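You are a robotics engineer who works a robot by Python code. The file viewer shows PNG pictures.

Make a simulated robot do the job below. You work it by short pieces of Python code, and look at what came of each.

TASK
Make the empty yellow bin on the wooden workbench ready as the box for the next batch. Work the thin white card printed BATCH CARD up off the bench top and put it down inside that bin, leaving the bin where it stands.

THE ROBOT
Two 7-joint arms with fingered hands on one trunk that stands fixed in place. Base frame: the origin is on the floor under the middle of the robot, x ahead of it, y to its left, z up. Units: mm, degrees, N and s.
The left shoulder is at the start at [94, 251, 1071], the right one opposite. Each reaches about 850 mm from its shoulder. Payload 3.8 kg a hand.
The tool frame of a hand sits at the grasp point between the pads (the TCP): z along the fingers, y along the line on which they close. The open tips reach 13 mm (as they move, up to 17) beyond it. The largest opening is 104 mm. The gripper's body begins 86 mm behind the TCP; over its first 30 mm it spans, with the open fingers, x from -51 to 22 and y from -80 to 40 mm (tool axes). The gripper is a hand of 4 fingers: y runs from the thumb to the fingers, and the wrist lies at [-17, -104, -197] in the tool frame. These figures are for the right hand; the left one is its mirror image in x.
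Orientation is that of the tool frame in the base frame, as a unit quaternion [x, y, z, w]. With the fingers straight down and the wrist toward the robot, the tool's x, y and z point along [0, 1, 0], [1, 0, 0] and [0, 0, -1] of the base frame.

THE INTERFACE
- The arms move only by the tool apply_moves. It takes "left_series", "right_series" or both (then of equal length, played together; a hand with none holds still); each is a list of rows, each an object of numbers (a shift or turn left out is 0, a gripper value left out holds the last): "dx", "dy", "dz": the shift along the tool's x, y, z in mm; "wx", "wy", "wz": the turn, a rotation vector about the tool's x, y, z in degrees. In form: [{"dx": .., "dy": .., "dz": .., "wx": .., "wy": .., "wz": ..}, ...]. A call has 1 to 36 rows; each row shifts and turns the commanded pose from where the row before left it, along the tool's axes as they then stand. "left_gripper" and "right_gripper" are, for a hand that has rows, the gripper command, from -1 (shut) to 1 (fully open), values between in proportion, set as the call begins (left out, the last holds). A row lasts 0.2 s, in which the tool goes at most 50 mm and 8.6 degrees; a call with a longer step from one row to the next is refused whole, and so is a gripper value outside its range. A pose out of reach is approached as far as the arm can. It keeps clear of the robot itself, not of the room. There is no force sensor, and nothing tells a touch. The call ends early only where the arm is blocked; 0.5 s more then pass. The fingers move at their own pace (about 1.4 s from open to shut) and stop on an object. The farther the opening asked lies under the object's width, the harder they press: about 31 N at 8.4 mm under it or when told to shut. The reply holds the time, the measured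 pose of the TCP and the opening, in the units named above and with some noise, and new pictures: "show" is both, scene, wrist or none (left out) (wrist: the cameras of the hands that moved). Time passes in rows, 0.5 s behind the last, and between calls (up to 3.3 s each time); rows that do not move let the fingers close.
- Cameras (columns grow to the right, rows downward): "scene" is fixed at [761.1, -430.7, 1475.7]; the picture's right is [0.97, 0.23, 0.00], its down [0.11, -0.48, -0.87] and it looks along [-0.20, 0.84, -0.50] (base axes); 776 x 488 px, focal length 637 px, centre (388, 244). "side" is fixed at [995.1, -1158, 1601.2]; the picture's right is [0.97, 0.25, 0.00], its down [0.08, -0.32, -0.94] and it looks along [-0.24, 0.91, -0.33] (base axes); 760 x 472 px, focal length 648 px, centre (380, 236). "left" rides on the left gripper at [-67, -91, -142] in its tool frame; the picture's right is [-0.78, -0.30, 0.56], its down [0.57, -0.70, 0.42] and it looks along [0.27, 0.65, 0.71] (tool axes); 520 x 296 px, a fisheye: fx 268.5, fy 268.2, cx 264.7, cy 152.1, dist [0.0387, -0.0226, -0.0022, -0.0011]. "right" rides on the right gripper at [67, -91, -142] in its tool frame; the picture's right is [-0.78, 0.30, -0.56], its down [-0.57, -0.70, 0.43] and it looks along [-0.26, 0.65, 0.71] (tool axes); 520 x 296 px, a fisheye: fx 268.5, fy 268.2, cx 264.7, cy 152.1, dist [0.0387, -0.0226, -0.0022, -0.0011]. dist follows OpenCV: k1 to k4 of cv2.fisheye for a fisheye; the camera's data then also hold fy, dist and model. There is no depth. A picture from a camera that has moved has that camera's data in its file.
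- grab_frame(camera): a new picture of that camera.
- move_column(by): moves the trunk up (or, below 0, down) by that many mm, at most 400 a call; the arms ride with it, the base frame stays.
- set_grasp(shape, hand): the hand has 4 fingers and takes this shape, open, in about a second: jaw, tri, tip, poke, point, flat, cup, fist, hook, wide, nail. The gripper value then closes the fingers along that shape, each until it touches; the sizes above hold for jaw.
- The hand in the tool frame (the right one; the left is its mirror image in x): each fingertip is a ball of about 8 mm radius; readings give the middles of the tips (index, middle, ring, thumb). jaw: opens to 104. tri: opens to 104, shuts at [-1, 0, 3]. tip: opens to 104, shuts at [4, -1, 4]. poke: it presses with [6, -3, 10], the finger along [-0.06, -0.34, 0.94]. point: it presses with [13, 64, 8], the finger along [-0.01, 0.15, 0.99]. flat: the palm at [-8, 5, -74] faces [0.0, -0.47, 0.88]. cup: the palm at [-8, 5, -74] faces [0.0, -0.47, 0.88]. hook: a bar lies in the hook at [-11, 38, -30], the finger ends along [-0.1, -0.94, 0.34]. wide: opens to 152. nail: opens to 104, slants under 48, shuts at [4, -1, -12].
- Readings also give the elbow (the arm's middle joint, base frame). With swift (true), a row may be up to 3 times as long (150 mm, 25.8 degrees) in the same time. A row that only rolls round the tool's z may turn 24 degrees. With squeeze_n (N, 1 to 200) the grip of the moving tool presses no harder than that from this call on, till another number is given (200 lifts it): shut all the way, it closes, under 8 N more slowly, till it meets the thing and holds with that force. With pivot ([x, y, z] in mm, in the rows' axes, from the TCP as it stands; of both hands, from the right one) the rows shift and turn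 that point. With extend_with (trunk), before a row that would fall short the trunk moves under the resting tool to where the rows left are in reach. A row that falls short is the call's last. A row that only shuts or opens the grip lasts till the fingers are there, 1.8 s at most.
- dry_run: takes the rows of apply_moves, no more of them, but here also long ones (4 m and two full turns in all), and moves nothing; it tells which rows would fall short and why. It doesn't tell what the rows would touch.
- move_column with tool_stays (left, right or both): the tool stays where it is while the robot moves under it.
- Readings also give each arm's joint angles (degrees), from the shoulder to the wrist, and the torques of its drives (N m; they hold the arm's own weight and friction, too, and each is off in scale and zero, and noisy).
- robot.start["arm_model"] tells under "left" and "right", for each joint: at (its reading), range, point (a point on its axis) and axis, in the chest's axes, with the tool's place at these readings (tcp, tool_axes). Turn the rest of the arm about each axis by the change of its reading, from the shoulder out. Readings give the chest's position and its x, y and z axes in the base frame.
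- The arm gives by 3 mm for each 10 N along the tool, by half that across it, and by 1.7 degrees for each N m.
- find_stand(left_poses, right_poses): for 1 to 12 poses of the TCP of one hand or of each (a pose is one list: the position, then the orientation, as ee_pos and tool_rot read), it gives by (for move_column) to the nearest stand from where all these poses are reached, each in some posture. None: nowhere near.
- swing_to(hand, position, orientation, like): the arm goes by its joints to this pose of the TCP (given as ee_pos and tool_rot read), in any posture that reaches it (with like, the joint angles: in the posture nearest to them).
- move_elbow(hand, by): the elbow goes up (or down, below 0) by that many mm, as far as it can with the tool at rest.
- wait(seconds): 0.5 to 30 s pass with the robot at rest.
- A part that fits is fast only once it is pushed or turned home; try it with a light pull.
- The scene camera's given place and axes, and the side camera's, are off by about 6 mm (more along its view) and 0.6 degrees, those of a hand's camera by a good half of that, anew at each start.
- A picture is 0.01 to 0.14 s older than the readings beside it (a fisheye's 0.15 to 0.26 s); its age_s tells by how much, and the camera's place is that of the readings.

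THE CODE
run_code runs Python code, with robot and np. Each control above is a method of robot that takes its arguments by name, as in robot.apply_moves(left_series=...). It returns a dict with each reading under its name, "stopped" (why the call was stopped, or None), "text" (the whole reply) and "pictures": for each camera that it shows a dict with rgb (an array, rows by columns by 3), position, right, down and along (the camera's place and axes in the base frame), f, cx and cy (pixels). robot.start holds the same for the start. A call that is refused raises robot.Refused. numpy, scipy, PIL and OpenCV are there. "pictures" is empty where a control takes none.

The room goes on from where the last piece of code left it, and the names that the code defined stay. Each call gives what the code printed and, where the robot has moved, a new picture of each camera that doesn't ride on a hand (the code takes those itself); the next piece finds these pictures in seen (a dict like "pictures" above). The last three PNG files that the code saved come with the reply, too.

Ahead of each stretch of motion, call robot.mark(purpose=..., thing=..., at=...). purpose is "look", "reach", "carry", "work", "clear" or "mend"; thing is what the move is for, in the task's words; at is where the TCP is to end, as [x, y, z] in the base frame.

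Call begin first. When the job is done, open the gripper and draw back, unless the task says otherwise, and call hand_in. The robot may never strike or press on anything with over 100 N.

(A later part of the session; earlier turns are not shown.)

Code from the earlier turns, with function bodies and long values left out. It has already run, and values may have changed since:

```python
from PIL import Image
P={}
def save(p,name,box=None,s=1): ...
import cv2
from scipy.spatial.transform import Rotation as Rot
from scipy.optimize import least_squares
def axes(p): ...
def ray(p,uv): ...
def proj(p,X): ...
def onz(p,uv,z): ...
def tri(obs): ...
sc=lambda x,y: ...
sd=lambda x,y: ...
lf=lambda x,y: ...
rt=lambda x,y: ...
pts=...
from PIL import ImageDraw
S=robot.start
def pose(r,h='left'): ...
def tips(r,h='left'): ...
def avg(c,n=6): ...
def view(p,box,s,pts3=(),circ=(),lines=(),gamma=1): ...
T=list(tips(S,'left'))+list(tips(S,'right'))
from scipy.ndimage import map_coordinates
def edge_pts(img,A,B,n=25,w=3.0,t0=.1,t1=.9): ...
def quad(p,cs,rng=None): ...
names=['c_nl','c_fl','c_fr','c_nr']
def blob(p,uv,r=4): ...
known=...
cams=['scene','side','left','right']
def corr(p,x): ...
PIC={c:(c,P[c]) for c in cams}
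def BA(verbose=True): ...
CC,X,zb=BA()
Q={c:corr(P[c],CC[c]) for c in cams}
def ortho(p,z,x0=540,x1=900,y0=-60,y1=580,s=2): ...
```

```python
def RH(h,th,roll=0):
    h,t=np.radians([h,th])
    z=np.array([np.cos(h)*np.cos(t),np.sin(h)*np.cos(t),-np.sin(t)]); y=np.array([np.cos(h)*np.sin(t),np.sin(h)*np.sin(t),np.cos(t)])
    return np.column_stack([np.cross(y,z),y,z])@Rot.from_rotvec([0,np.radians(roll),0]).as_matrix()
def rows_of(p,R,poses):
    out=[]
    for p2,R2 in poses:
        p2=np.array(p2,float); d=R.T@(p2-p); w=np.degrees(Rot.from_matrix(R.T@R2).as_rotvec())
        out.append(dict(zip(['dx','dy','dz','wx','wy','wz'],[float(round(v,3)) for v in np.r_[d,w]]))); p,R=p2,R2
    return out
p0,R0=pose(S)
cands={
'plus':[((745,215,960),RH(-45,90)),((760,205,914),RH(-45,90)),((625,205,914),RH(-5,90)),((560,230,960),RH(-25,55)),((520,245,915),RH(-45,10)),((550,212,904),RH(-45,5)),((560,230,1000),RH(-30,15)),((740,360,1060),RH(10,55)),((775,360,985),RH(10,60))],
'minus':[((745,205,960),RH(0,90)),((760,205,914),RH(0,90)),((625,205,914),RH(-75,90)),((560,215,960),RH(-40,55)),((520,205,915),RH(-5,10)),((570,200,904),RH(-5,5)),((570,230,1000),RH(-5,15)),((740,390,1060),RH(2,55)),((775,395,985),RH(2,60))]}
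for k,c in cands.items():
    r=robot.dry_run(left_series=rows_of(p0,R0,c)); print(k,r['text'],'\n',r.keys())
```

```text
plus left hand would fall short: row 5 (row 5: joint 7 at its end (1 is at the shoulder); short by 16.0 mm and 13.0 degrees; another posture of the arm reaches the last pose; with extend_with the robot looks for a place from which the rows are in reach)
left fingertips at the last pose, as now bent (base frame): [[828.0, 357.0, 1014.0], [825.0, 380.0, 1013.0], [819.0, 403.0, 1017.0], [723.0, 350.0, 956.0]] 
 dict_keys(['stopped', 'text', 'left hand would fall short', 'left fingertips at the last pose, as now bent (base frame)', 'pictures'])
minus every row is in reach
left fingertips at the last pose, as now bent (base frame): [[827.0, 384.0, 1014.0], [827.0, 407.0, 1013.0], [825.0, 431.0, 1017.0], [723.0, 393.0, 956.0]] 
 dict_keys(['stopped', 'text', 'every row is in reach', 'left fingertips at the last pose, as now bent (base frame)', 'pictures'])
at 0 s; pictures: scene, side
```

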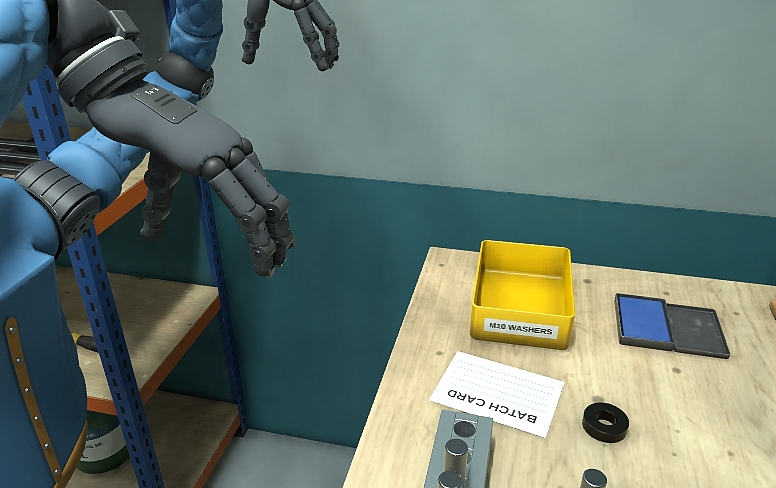

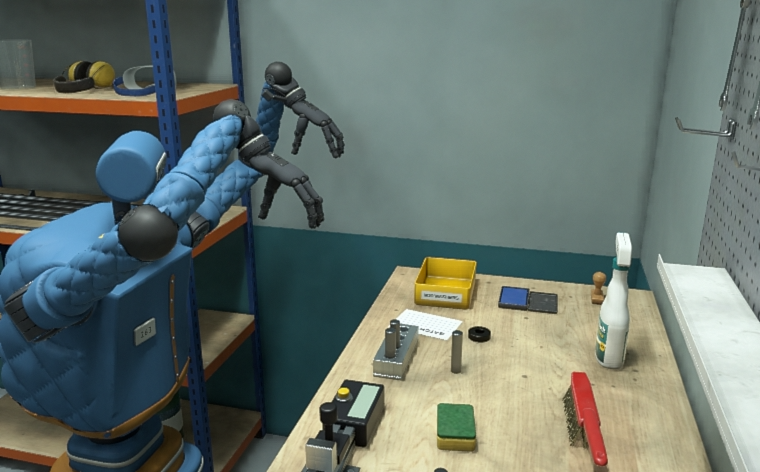

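```python
AM=S['arm_model']['left']
def fk(q,r=S):
    Cp=np.array(r['chest position']); Ca=np.array(r['chest axes']).T
    Rm=np.eye(3); t=np.zeros(3); J=[]
    for i in range(7):
        a=np.array(AM['axis'][i]);a/=np.linalg.norm(a); pt=np.array(AM['point'][i])
        J.append(Cp+Ca@(Rm@pt+t))
        Ri=Rot.from_rotvec(a*np.radians(q[i]-AM['at'][i])).as_matrix()
        t=Rm@(pt-Ri@pt)+t; Rm=Rm@Ri
    return Cp+Ca@(Rm@np.array(AM['tcp'])+t),Ca@Rm@np.array(AM['tool_axes']).T,J
q0=np.array(S['left_joint angles']); print(fk(q0)[0],fk(q0)[2][3],fk(q0)[2][5])
lo,hi=np.array(AM['range']).T
def ik(q,p,R,r=S,wq=.02):
    def f(x):
        a,B,J=fk(x,r)
        return np.r_[a-p,np.degrees(Rot.from_matrix(B@R.T).as_rotvec())*3,(x-q)*wq*3,(x-(lo+hi)/2)/(hi-lo)*.6]
    s=least_squares(f,np.clip(q,lo+.01,hi-.01),bounds=(lo,hi)); return s.x,np.linalg.norm(s.fun[:6])
def sim(c,q,p,R,n=8):
    for p2,R2 in c:
        p2=np.array(p2,float); w=Rot.from_matrix(R.T@R2).as_rotvec()
        for t in np.linspace(0,1,n+1)[1:]:
            q,e=ik(q,p+(p2-p)*t,R@Rot.from_rotvec(w*t).as_matrix())
        J=fk(q)[2]; print(p2,'q',q,'e',round(e,1),'elbow',J[3],'wrist',J[5]); p,R=p2,R2
for k,c in cands.items(): print(k); sim(c,q0,p0,R0)
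```

```text
[ 390.4  445.5 1248.4] [ 161.8  544.9 1185.2] [ 285.5  462.2 1444.7]
plus
[745. 215. 960.] q [108.4  25.7 -86.9  43.4 107.3 -66.  -29.5] e 0.1 elbow [ 393.8  362.8 1110.7] wrist [ 682.8  300.6 1156.5]
[760. 205. 914.] q [103.8  21.2 -85.9  36.3 107.  -63.1 -33.9] e 0.0 elbow [ 403.8  339.1 1087.1] wrist [ 698.1  290.7 1110.6]
[625. 205. 914.] q [113.1  46.2 -98.7 103.3  66.9 -66.2  58.5] e 0.0 elbow [ 333.   462.2 1116.9] wrist [ 522.5  230.8 1110.6]
[560. 230. 960.] q [103.4  77.  -94.5 132.4  28.7 -33.8  65.5] e 0.0 elbow [ 194.3  557.1 1073.1] wrist [ 387.4  329.  1061.2]
[520. 245. 915.] q [ 109.5   67.3 -147.   113.  -101.8  -73.9  172. ] e 7.8 elbow [ 234.1  541.  1066.8] wrist [375.8 398.7 845. ]
[550. 212. 904.] q [ 104.7   53.5 -147.   104.3  -95.   -85.4  172. ] e 1.4 elbow [ 298.7  499.3 1058.9] wrist [415.8 367.6 817.1]
[ 560.  230. 1000.] q [ 127.7   70.4 -146.3  127.3  -74.2  -57.6  153.3] e 0.0 elbow [ 214.4  548.  1104.4] wrist [380.6 353.  950. ]
[ 740.  360. 1060.] q [ 149.6   42.5 -147.    93.9   39.1  -36.1   97.3] e 0.1 elbow [ 276.8  455.8 1240.7] wrist [ 541.8  342.1 1161. ]
[775. 360. 985.] q [ 137.3   38.1 -145.1   83.2   39.8  -31.2   98. ] e 0.0 elbow [ 321.1  435.3 1207. ] wrist [ 586.3  343.7 1103. ]
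minus
[745. 205. 960.] q [114.4  28.  -98.2  65.1  77.7 -63.9  41.5] e 0.0 elbow [ 384.6  375.2 1135. ] wrist [ 640.6  221.8 1156.5]
[760. 205. 914.] q [109.5  26.  -98.6  60.9  75.6 -59.4  40.8] e 0.0 elbow [ 393.   365.1 1110.1] wrist [ 655.6  221.8 1110.6]
[625. 205. 914.] q [100.   42.4 -80.6  75.7 112.2 -70.7 -44.6] e 0.0 elbow [ 350.5  445.8 1070.6] wrist [ 614.2  310.1 1110.6]
[560. 215. 960.] q [ 85.8  76.  -74.7 124.2  67.1 -21.6  21.1] e 0.2 elbow [ 196.9  555.5 1050.9] wrist [ 419.1  355.5 1061.2]
[520. 205. 915.] q [  5.9  39.6 -29.9 130.6 -87.2 -41.6 103.9] e 0.1 elbow [ 93.9 443.6 812.6] wrist [310.6 240.1 846.4]
[570. 200. 904.] q [ 15.4  35.7 -33.9 117.1 -98.4 -42.5 116.9] e 0.0 elbow [136.6 424.4 802.8] wrist [367.3 234.5 817.1]
[ 570.  230. 1000.] q [ 24.8  48.7 -28.7 135.6 -47.2 -45.7  81.9] e 0.0 elbow [170.  482.6 860.5] wrist [355.4 265.6 950. ]
[ 740.  390. 1060.] q [ 80.5  53.  -42.   89.8  41.  -56.   31. ] e 0.0 elbow [ 296.8  495.2 1017.5] wrist [ 541.3  399.8 1161.1]
[775. 395. 985.] q [ 78.1  47.8 -44.8  78.5  41.2 -50.3  26.7] e 0.0 elbow [314.  474.8 999.3] wrist [ 585.9  405.2 1103. ]
at 0 s; pictures: none, as the robot has not moved
```

```python
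def ease(n,a=.3,b=.35):
    t=(np.arange(400)+.5)/400; v=np.ones(400)
    if a>0: v=np.minimum(v,np.where(t<a,np.sin(np.pi/2*t/a),1))
    if b>0: v=np.minimum(v,np.where(t>1-b,np.sin(np.pi/2*(1-t)/b),1))
    s=np.r_[0,np.cumsum(v)]/v.sum(); return np.interp(np.arange(1,n+1)/n,np.linspace(0,1,401),s)
def bez(Ps,t):
    Ps=[np.array(p,float) for p in Ps]
    while len(Ps)>1: Ps=[a+(b-a)*t for a,b in zip(Ps[:-1],Ps[1:])]
    return Ps[0]
def slerp(A,B,t): return A@Rot.from_rotvec(Rot.from_matrix(A.T@B).as_rotvec()*t).as_matrix()
def stat(rows):
    a=np.array([[r[k] for k in ['dx','dy','dz','wx','wy','wz']] for r in rows])
    return len(rows),np.linalg.norm(a[:,:3],axis=1).max().round(1),np.linalg.norm(a[:,3:],axis=1).max().round(1)
CMD=[p0.copy(),RH(0,90)]
LOG=[]
def go(poses,**kw):
    global last
    rows=rows_of(CMD[0],CMD[1],poses); print('rows',stat(rows))
    r=robot.apply_moves(left_series=rows,**kw); last=r
    CMD[0],CMD[1]=np.array(poses[-1][0],float),poses[-1][1]
    p,R=pose(r); LOG.append(r)
    print('stopped',r['stopped'],'t',r['t']); print('cmd',CMD[0],'meas',p,'rot err',np.round(np.degrees(Rot.from_matrix(R@CMD[1].T).as_rotvec()),2).tolist())
    for k in ['left_gripper_width','left_fingertips','left_joint angles','left_joint torques','left_elbow','chest position']: print(k,r[k])
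    return r
C0=np.mean([X[n] for n in names],0)[:2]; a0=np.degrees(np.arctan2(*((X['c_fl']+X['c_fr']-X['c_nl']-X['c_nr'])[[1,0]]))); print(C0,a0)
def cardpoly(C,a):
    u=np.array([np.cos(np.radians(a)),np.sin(np.radians(a))]); v=np.array([-u[1],u[0]])
    return np.array([C-74*u+52.5*v,C+74*u+52.5*v,C+74*u-52.5*v,C-74*u-52.5*v])
def boxdist(poly,x0,x1,y0,y1):
    q=np.concatenate([np.linspace(poly[i],poly[(i+1)%4],60) for i in range(4)])
    return np.hypot(np.maximum(0,np.maximum(x0-q[:,0],q[:,0]-x1)),np.maximum(0,np.maximum(y0-q[:,1],q[:,1]-y1))).min()
def dragpath(s,Cend=(611,226),aend=-88):
    return bez([C0,C0+[-45,15],np.array(Cend)+[45,-2],Cend],s), a0+(aend-a0)*bez([[0],[.15],[.7],[1]],s)[0]
for s in np.linspace(0,1,11):
    C,a=dragpath(s); pl=cardpoly(C,a); print(round(s,1),C,round(a),'block',boxdist(pl,689,748,-60,114).round(),'bin',boxdist(pl,697,838,298,495).round())
v0=np.array([-np.sin(np.radians(a0)),np.cos(np.radians(a0))])
Rpress=RH(a0,88.7,2.3)
print('tip heights',(Rpress@np.array(S['left_fingertips']).T).T)
pre=np.r_[C0+8*v0,938]
poses=[(bez([p0,p0+[120,-90,-50],pre+[-50,25,110],pre],s),slerp(CMD[1],Rpress,s)) for s in ease(17)]
print(stat(rows_of(CMD[0],CMD[1],poses)),robot.dry_run(left_series=rows_of(CMD[0],CMD[1],poses))['text'])
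```

```text
[748.5 200.4] -12.060540793125366
0.0 [748.5 200.4] -12 block 32.0 bin 32.0
0.1 [734.9 204.7] -16 block 31.0 bin 26.0
0.2 [721.2 208.6] -22 block 25.0 bin 21.0
0.3 [707.4 212.2] -29 block 16.0 bin 17.0
0.4 [693.6 215.3] -37 block 15.0 bin 15.0
0.5 [679.7 218.1] -46 block 14.0 bin 16.0
0.6 [665.9 220.4] -55 block 26.0 bin 18.0
0.7 [652.  222.4] -64 block 40.0 bin 21.0
0.8 [638.3 224. ] -72 block 46.0 bin 26.0
0.9 [624.6 225.2] -81 block 46.0 bin 31.0
1.0 [611. 226.] -88 block 46.0 bin 36.0
tip heights [[ 55.5 -23.9  -2.1]
 [ 61.   -2.4  -2.1]
 [ 65.3  21.9   3. ]
 [-58.7  12.8  -2.1]]
(17, np.float64(46.2), np.float64(0.9)) every row is in reach
left fingertips at the last pose, as now bent (base frame): [[804.0, 183.0, 937.0], [810.0, 205.0, 937.0], [815.0, 229.0, 942.0], [690.0, 219.0, 937.0]]
at 0 s; pictures: scene, side
```

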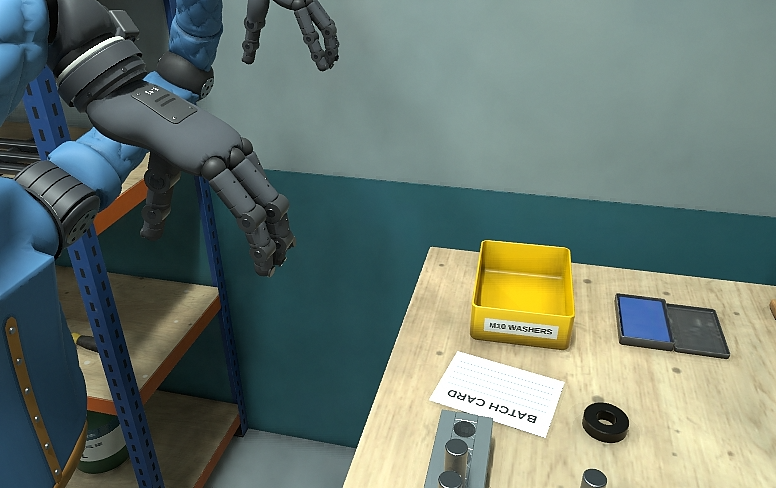

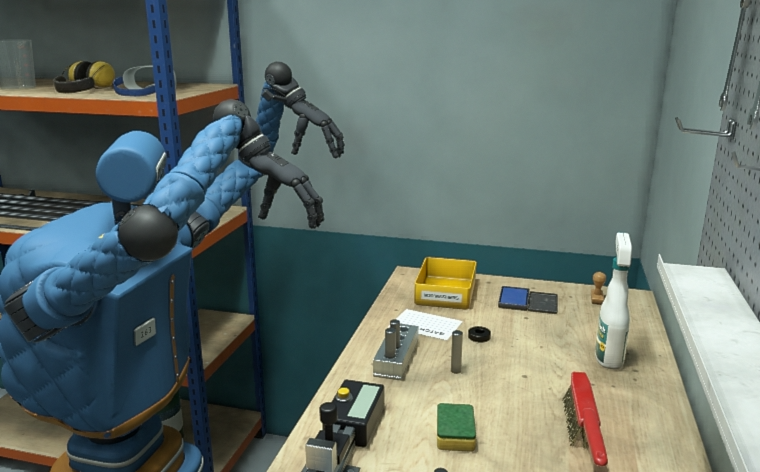

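```python
robot.mark(purpose='reach',thing='white card printed BATCH CARD',at=[float(x) for x in np.r_[pre[:2],913]])
r=go(poses)
L1=avg('left',4); SC1=avg('scene',4); SD1=avg('side',4)
T1=tips(r)
cs=[X[n] for n in names]
view(corr(L1,CC['left']),(0,0,520,296),2.6,pts3=cs+[X['knot1']],circ=[(t,8) for t in T1]).save('a.png')
view(corr(SC1,CC['scene']),(400,250,640,460),5,pts3=cs,circ=[(t,8) for t in T1],gamma=.7).save('b.png')
```

```text
rows (17, np.float64(46.2), np.float64(0.9))
stopped None t 4.1
cmd [750.1 208.2 938. ] meas [750.9 207.3 935.7] rot err [-0.2, 0.1, 0.02]
left_gripper_width 103.9
left_fingertips [[-11.9, 59.2, 3.0], [10.3, 60.1, 3.9], [35.1, 59.3, -0.2], [0.2, -60.1, 0.7]]
left_joint angles [112.8, 30.5, -98.4, 66.9, 80.7, -57.6, 28.5]
left_joint torques [19.14, -0.27, 6.93, -1.09, -0.25, 0.85, 0.01]
left_elbow [382.1, 389.8, 1122.9]
chest position [79.9, 1.7, 1072.6]
at 4 s; pictures: scene, side, a.png, b.png
```

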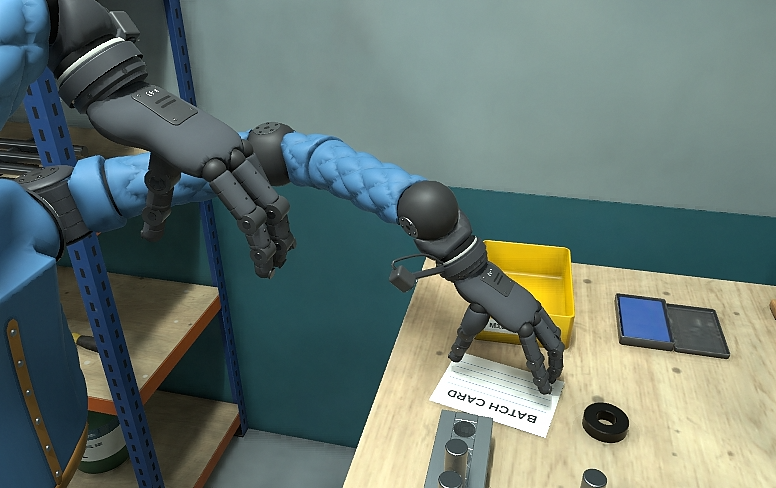

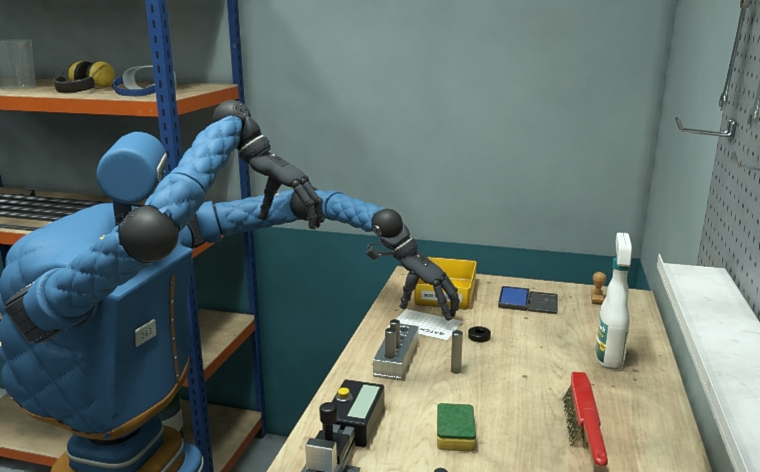

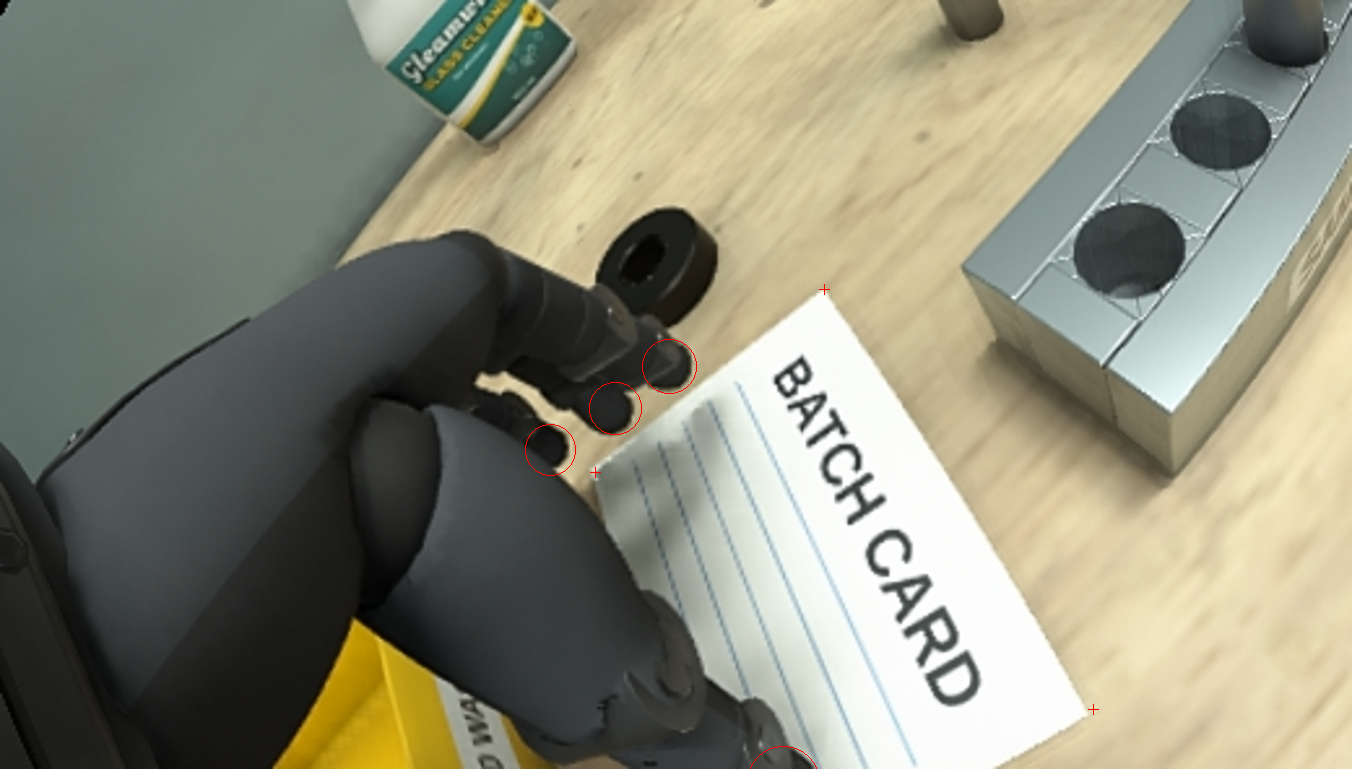

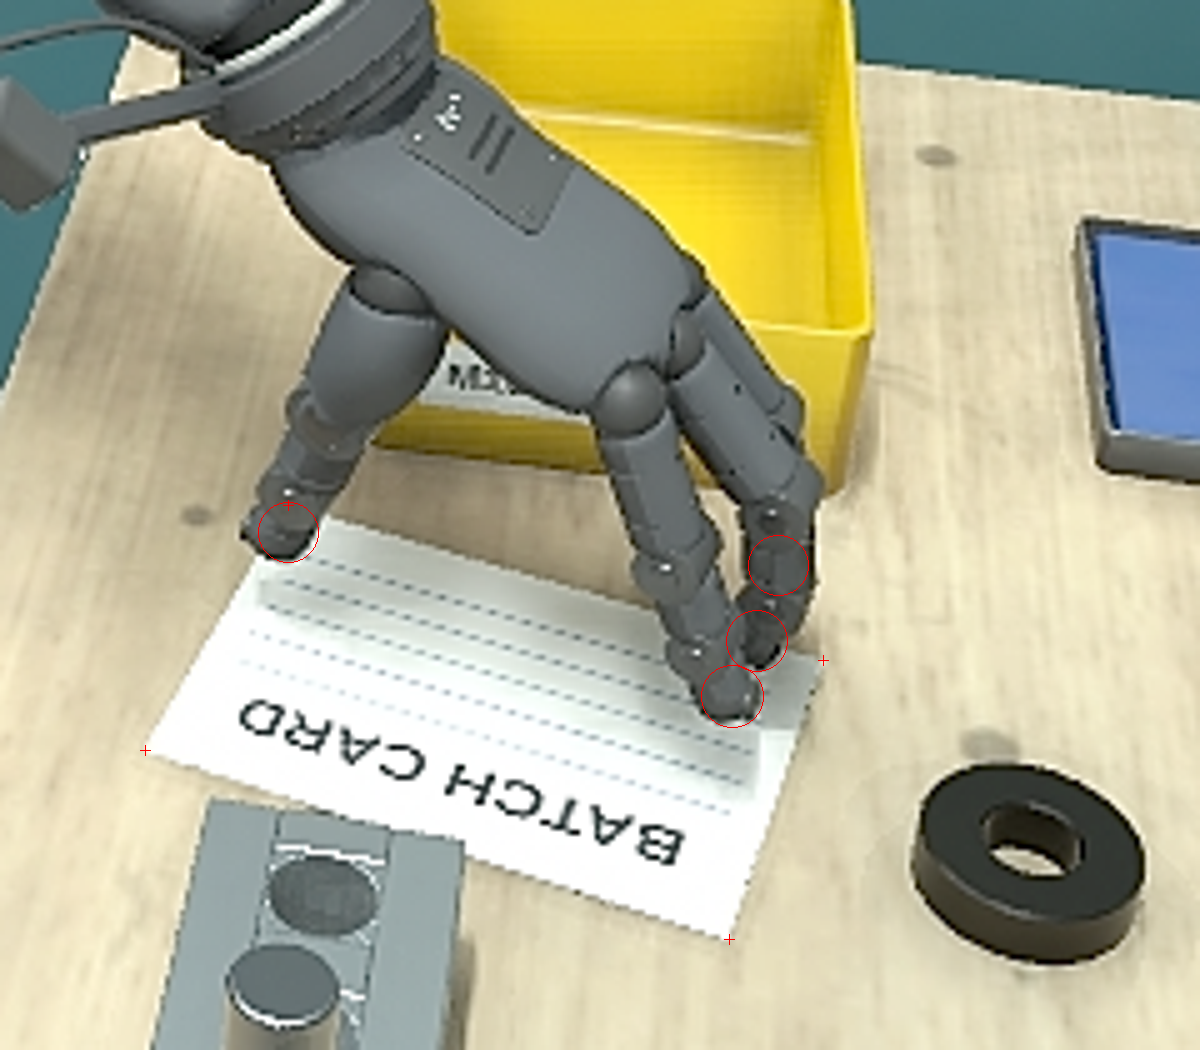

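```python
g=robot.grab_frame(camera='left'); print(g.keys()); print(g['text'])
l1=lambda x,y:(x/2.6-.5,y/2.6-.5)
PIC['L1']=('left',L1)
pts['c_fr']['L1']=l1(825,289); pts['c_nr']['L1']=l1(1089,714); pts['c_fl']['L1']=l1(593,474)
pts['blk_fl']['L1']=l1(962,266); pts['blk_nl']['L1']=l1(1172,413)
s1=lambda x,y:(400+x/5-.5,250+y/5-.5)
known+= [('scene',T1[0],s1(731,692)),('scene',T1[3],s1(286,531)),('L1',T1[1],l1(610,408)),('L1',T1[0],l1(668,366))]
CC,X,zb=BA()
for i in range(4): print(np.linalg.norm(X[names[i]]-X[names[(i+1)%4]]))
```

```text
dict_keys(['stopped', 'text', 'taken', 'pictures'])
taken
cost 24.191318793509687 196 zb 902.3328607053603 1.1192828773569259
scene [0.24, -2.02, 1.23, -0.16, -0.59, 0.3]
side [-0.53, 0.71, -2.25, 0.02, 0.02, 0.05]
left [1.36, -3.81, 11.61, -0.11, -0.11, 0.38]
right [-1.06, 0.37, 1.99, -0.37, -0.21, 0.18]
c_nl [686.8 267.9 903. ] [0.9 1.  1.1]
c_fl [831.8 236.8 902.9] [1.2 0.9 1.1]
c_fr [810.2 133.2 903. ] [1.1 0.8 1.1]
c_nr [665.5 164.9 902.8] [0.9 0.8 1.1]
bench_corner [597.7 542.1 902.3] [1.9 2.7 1.1]
knot1 [662.4 259.4 902.2] [0.9 1.1 1.1]
knot2 [627.5 488.6 902.3] [1.1 1.4 1.1]
bin_nr [700.5 300.7 960.8] [1.4 1.9 1.8]
bin_fr [836.2 305.8 959.6] [1.7 2.4 2. ]
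bin_nl [693.5 482.6 961.2] [1.7 3.  2.4]
bin_fl [830.7 492.1 958.9] [2.1 3.8 2.6]
blk_nl [689.1 113.8 939.9] [1.  0.9 1.5]
blk_fl [747.3 114.  940.5] [1.2 0.9 1.4]
pin1 [718.8   9.5 998.9] [1.3 1.6 1.9]
pin2 [718.3 -30.  999.3] [1.2 1.6 1.9]
pin3 [848.6  10.1 990.9] [1.5 1.9 2.1]
knot3 [867.8 489.9 902.3] [1.5 2.  1.1]
knot4 [976.9 293.6 902.3] [1.6 1.6 1.1]
knot5 [681.2  -6.3 902.3] [1.7 1.3 1.1]
148.281262040025
105.80050003978624
148.17616137972524
105.20326085546456
at 4 s; pictures: none, as the robot has not moved
```

```python
a=CMD[0].copy(); b=a.copy(); b[2]=912.3; b[0]-=.6; b[1]+=.8
r=go([(a+(b-a)*s,Rpress) for s in [.3,.62,.85,.96,1]])
print(tips(r))
L2=avg('left',3); view(corr(L2,CC['left']),(0,0,520,296),2.6,pts3=[X[n] for n in names],circ=[(t,8) for t in tips(r)]).save('a.png')
view(corr(avg('scene',3),CC['scene']),(400,290,600,460),6,circ=[(t,8) for t in tips(r)],gamma=.7).save('b.png')
```

```text
rows (5, np.float64(8.2), np.float64(0.0))
stopped None t 5.5
cmd [749.5 209.  912.3] meas [748.9 208.5 913.2] rot err [-0.21, -0.06, -0.15]
left_gripper_width 103.9
left_fingertips [[-11.9, 59.2, 3.0], [10.3, 60.1, 3.9], [35.1, 59.3, -0.2], [0.2, -60.1, 0.7]]
left_joint angles [110.4, 31.1, -98.7, 68.0, 78.7, -55.4, 29.6]
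left_joint torques [17.81, -0.11, 5.73, -0.49, -0.29, 0.62, 0.01]
left_elbow [383.1, 392.4, 1112.0]
chest position [81.0, 0.0, 1072.2]
[[804.3 184.5 911.2]
 [809.9 206.  911.2]
 [814.2 230.3 916.1]
 [690.2 221.4 911. ]]
at 5 s; pictures: scene, side, a.png, b.png
```

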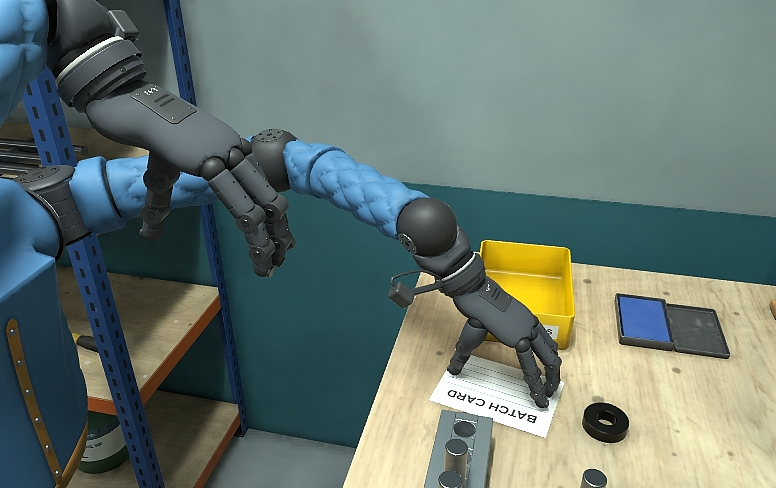

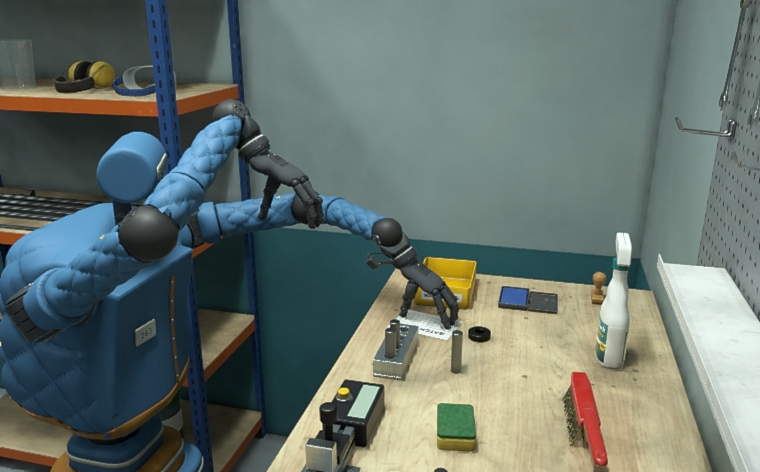

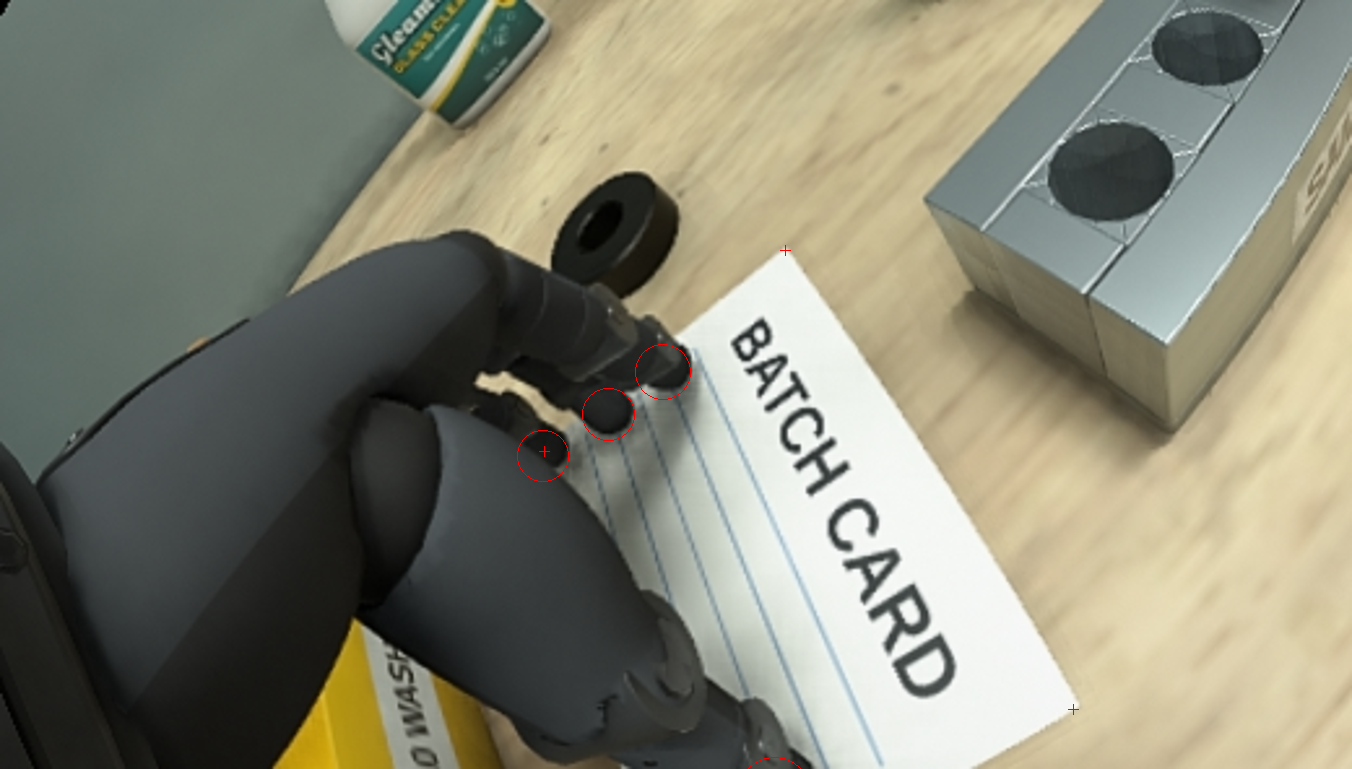

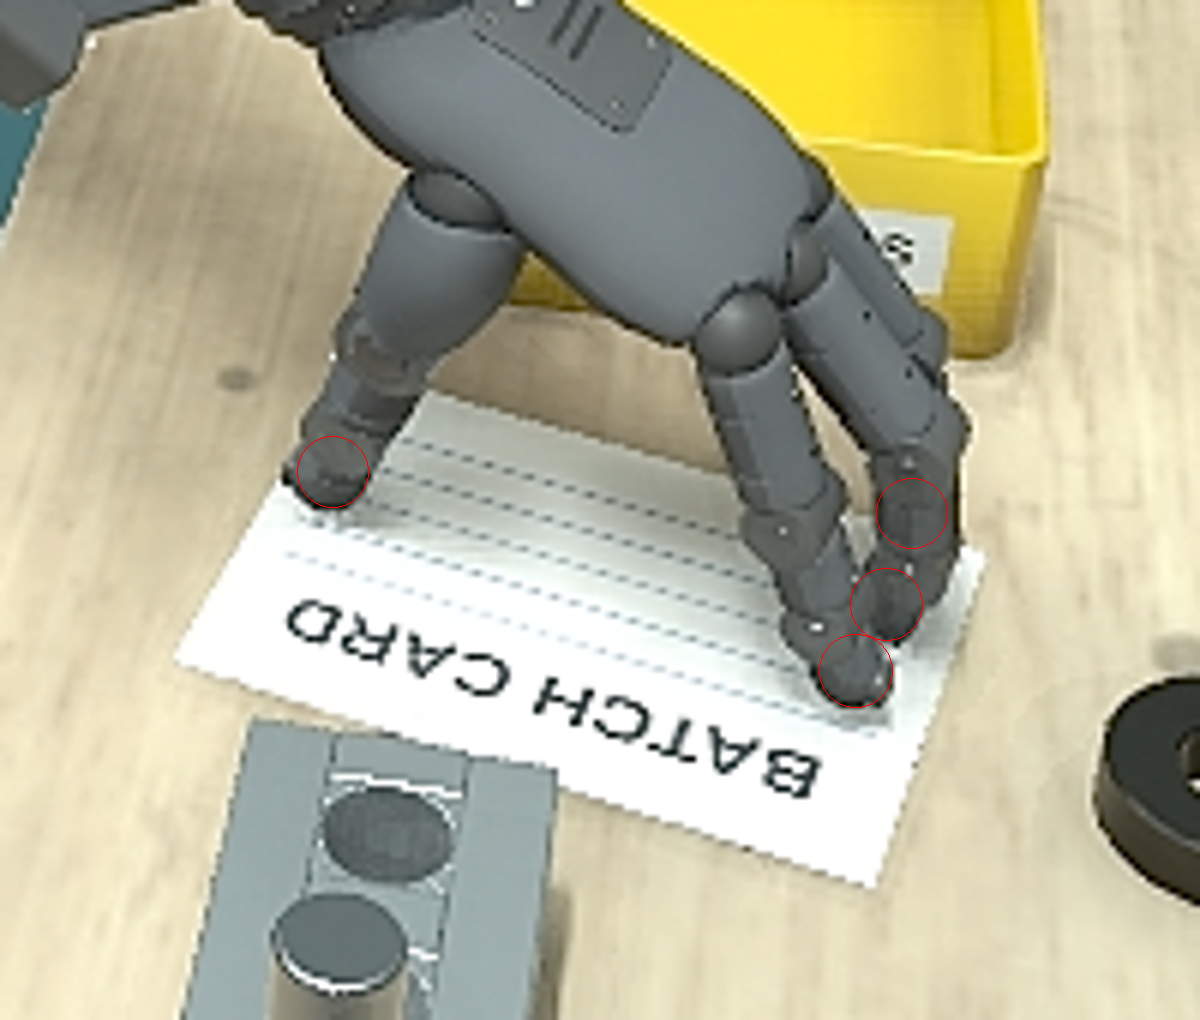

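```python
a=CMD[0].copy(); b=a.copy(); b[2]-=3
r=go([(a+(b-a)*s,Rpress) for s in [.6,1]])
print(tips(r))
L2=avg('left',3); view(corr(L2,CC['left']),(0,0,520,296),2.6,pts3=[X[n] for n in names],circ=[(t,8) for t in tips(r)]).save('a.png')
view(corr(avg('scene',3),CC['scene']),(400,290,600,460),6,gamma=1).save('b.png')
```

```text
rows (2, np.float64(1.8), np.float64(0.0))
stopped None t 6.0
cmd [749.5 209.  909.3] meas [749.3 208.4 912.8] rot err [-0.32, -0.29, -0.15]
left_gripper_width 103.5
left_fingertips [[-11.9, 59.2, 3.0], [10.3, 60.1, 3.9], [35.1, 59.3, -0.2], [0.2, -60.1, 0.7]]
left_joint angles [110.3, 31.2, -98.6, 68.0, 78.3, -55.1, 29.8]
left_joint torques [15.75, -1.38, 4.93, -0.9, -0.03, 0.32, -0.11]
left_elbow [381.4, 394.3, 1110.8]
chest position [80.6, 0.0, 1072.3]
[[804.7 184.3 911.1]
 [810.3 205.9 911. ]
 [814.6 230.2 916. ]
 [690.7 221.3 910.4]]
at 6 s; pictures: scene, side, a.png, b.png
```

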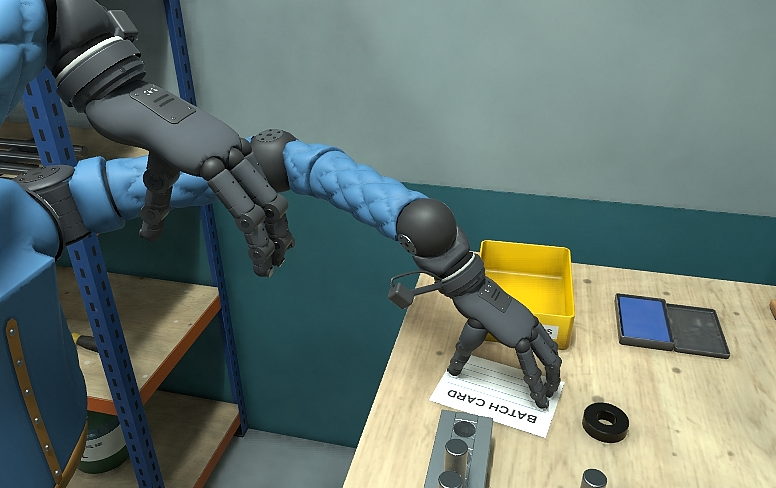

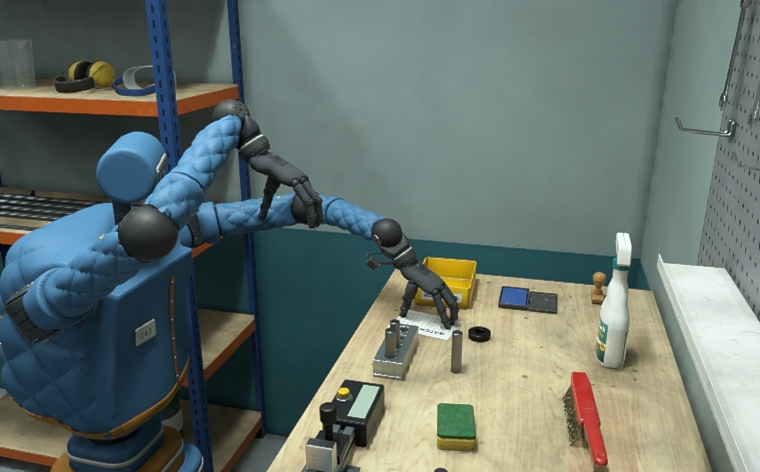

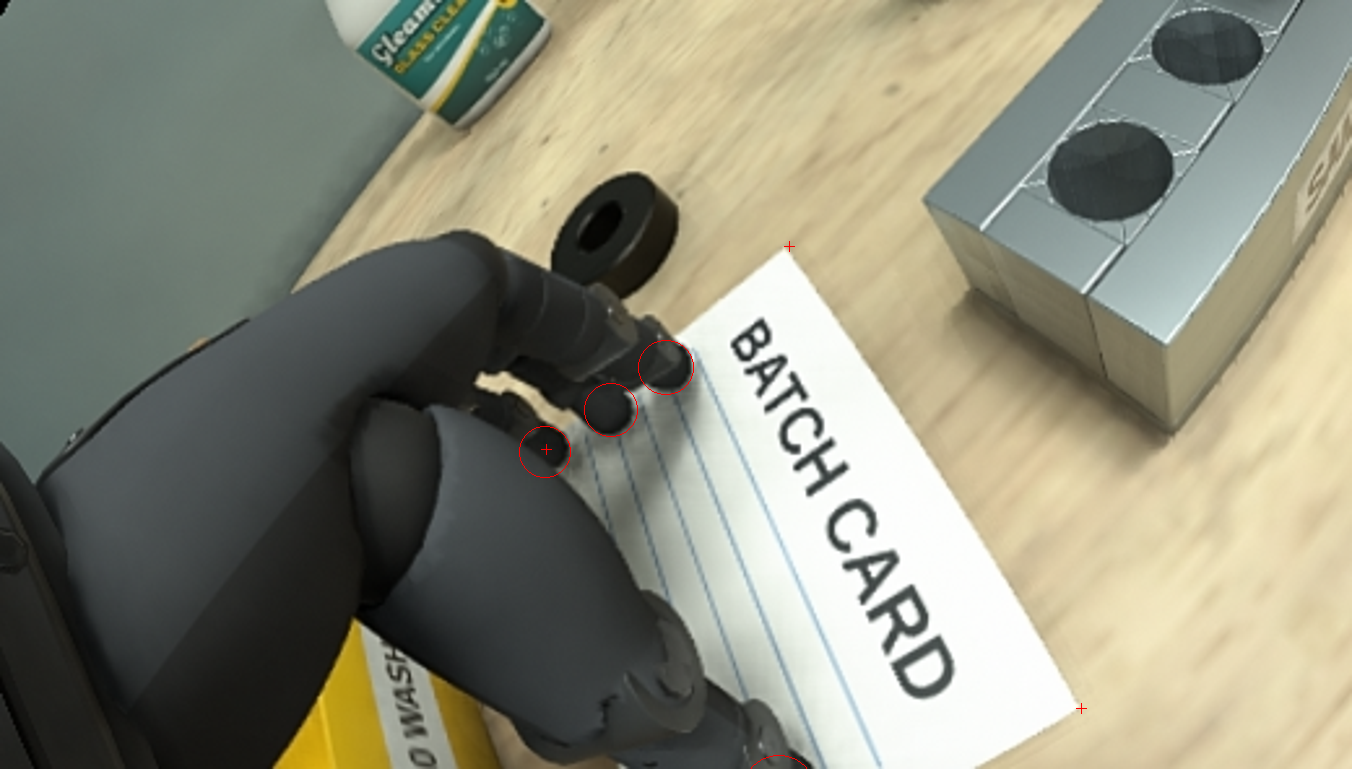

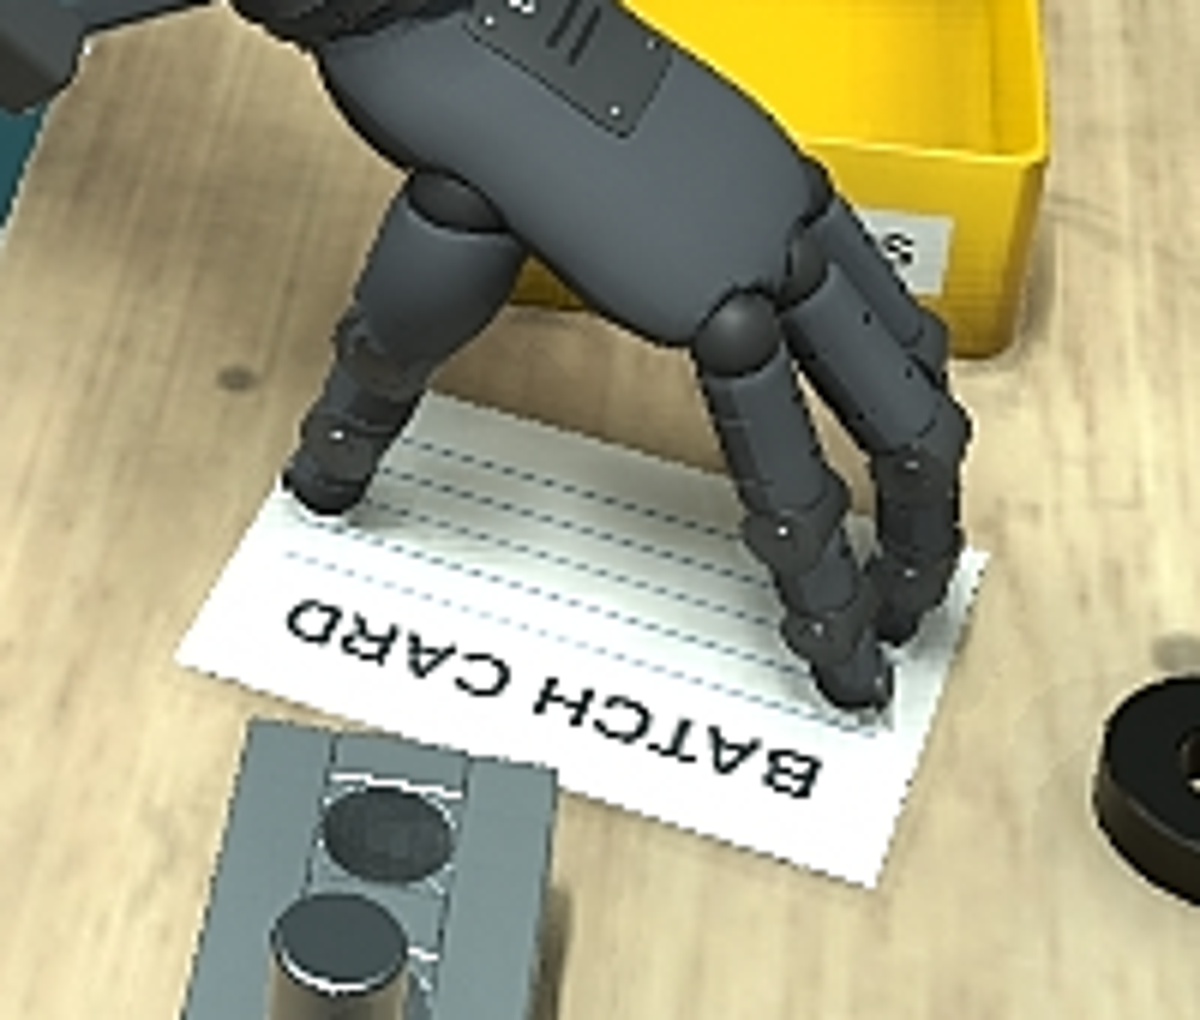

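```python
Pst=CMD[0].copy(); Rp2=RH(a0,88.4,2.3)
def dragpose(s,**k):
    C,a=dragpath(s,**k); Z=Rot.from_euler('z',a-a0,degrees=True).as_matrix()
    return np.r_[C,0]+Z@(Pst-np.r_[C0,0]), Z@Rp2
full=[dragpose(s) for s in np.linspace(0,1,13)[1:]]
print(robot.dry_run(left_series=rows_of(CMD[0],CMD[1],full))['text'])
robot.mark(purpose='work',thing='white card printed BATCH CARD',at=[float(x) for x in dragpose(1)[0]])
r=go([dragpose(s) for s in .6*ease(10,.35,.25)])
SC=avg('scene',3); 
C,a=dragpath(.6); pl=[np.r_[c,903] for c in cardpoly(C,a)]
view(corr(SC,CC['scene']),(330,270,600,470),5,lines=[(pl[i],pl[(i+1)%4]) for i in range(4)]).save('b.png')
view(corr(avg('left',3),CC['left']),(0,0,520,296),2.6,lines=[(pl[i],pl[(i+1)%4]) for i in range(4)]).save('a.png')
```

```text
every row is in reach
left fingertips at the last pose, as now bent (base frame): [[608.0, 166.0, 908.0], [631.0, 166.0, 908.0], [655.0, 167.0, 913.0], [616.0, 286.0, 908.0]]
rows (10, np.float64(10.2), np.float64(6.6))
stopped None t 8.5
cmd [672.5 226.1 909.3] meas [672.1 226.2 912.2] rot err [0.04, -0.43, -0.01]
left_gripper_width 94.6
left_fingertips [[-11.9, 59.2, 3.0], [10.3, 60.1, 3.9], [35.1, 59.3, -0.2], [0.2, -60.1, 0.7]]
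left_joint angles [103.9, 44.3, -87.2, 77.0, 104.3, -57.9, -26.2]
left_joint torques [14.58, 0.13, 4.79, 0.16, 0.14, -0.03, -0.05]
left_elbow [345.9, 456.9, 1085.8]
chest position [78.5, 1.1, 1073.9]
at 12 s; pictures: scene, side, b.png, a.png
```

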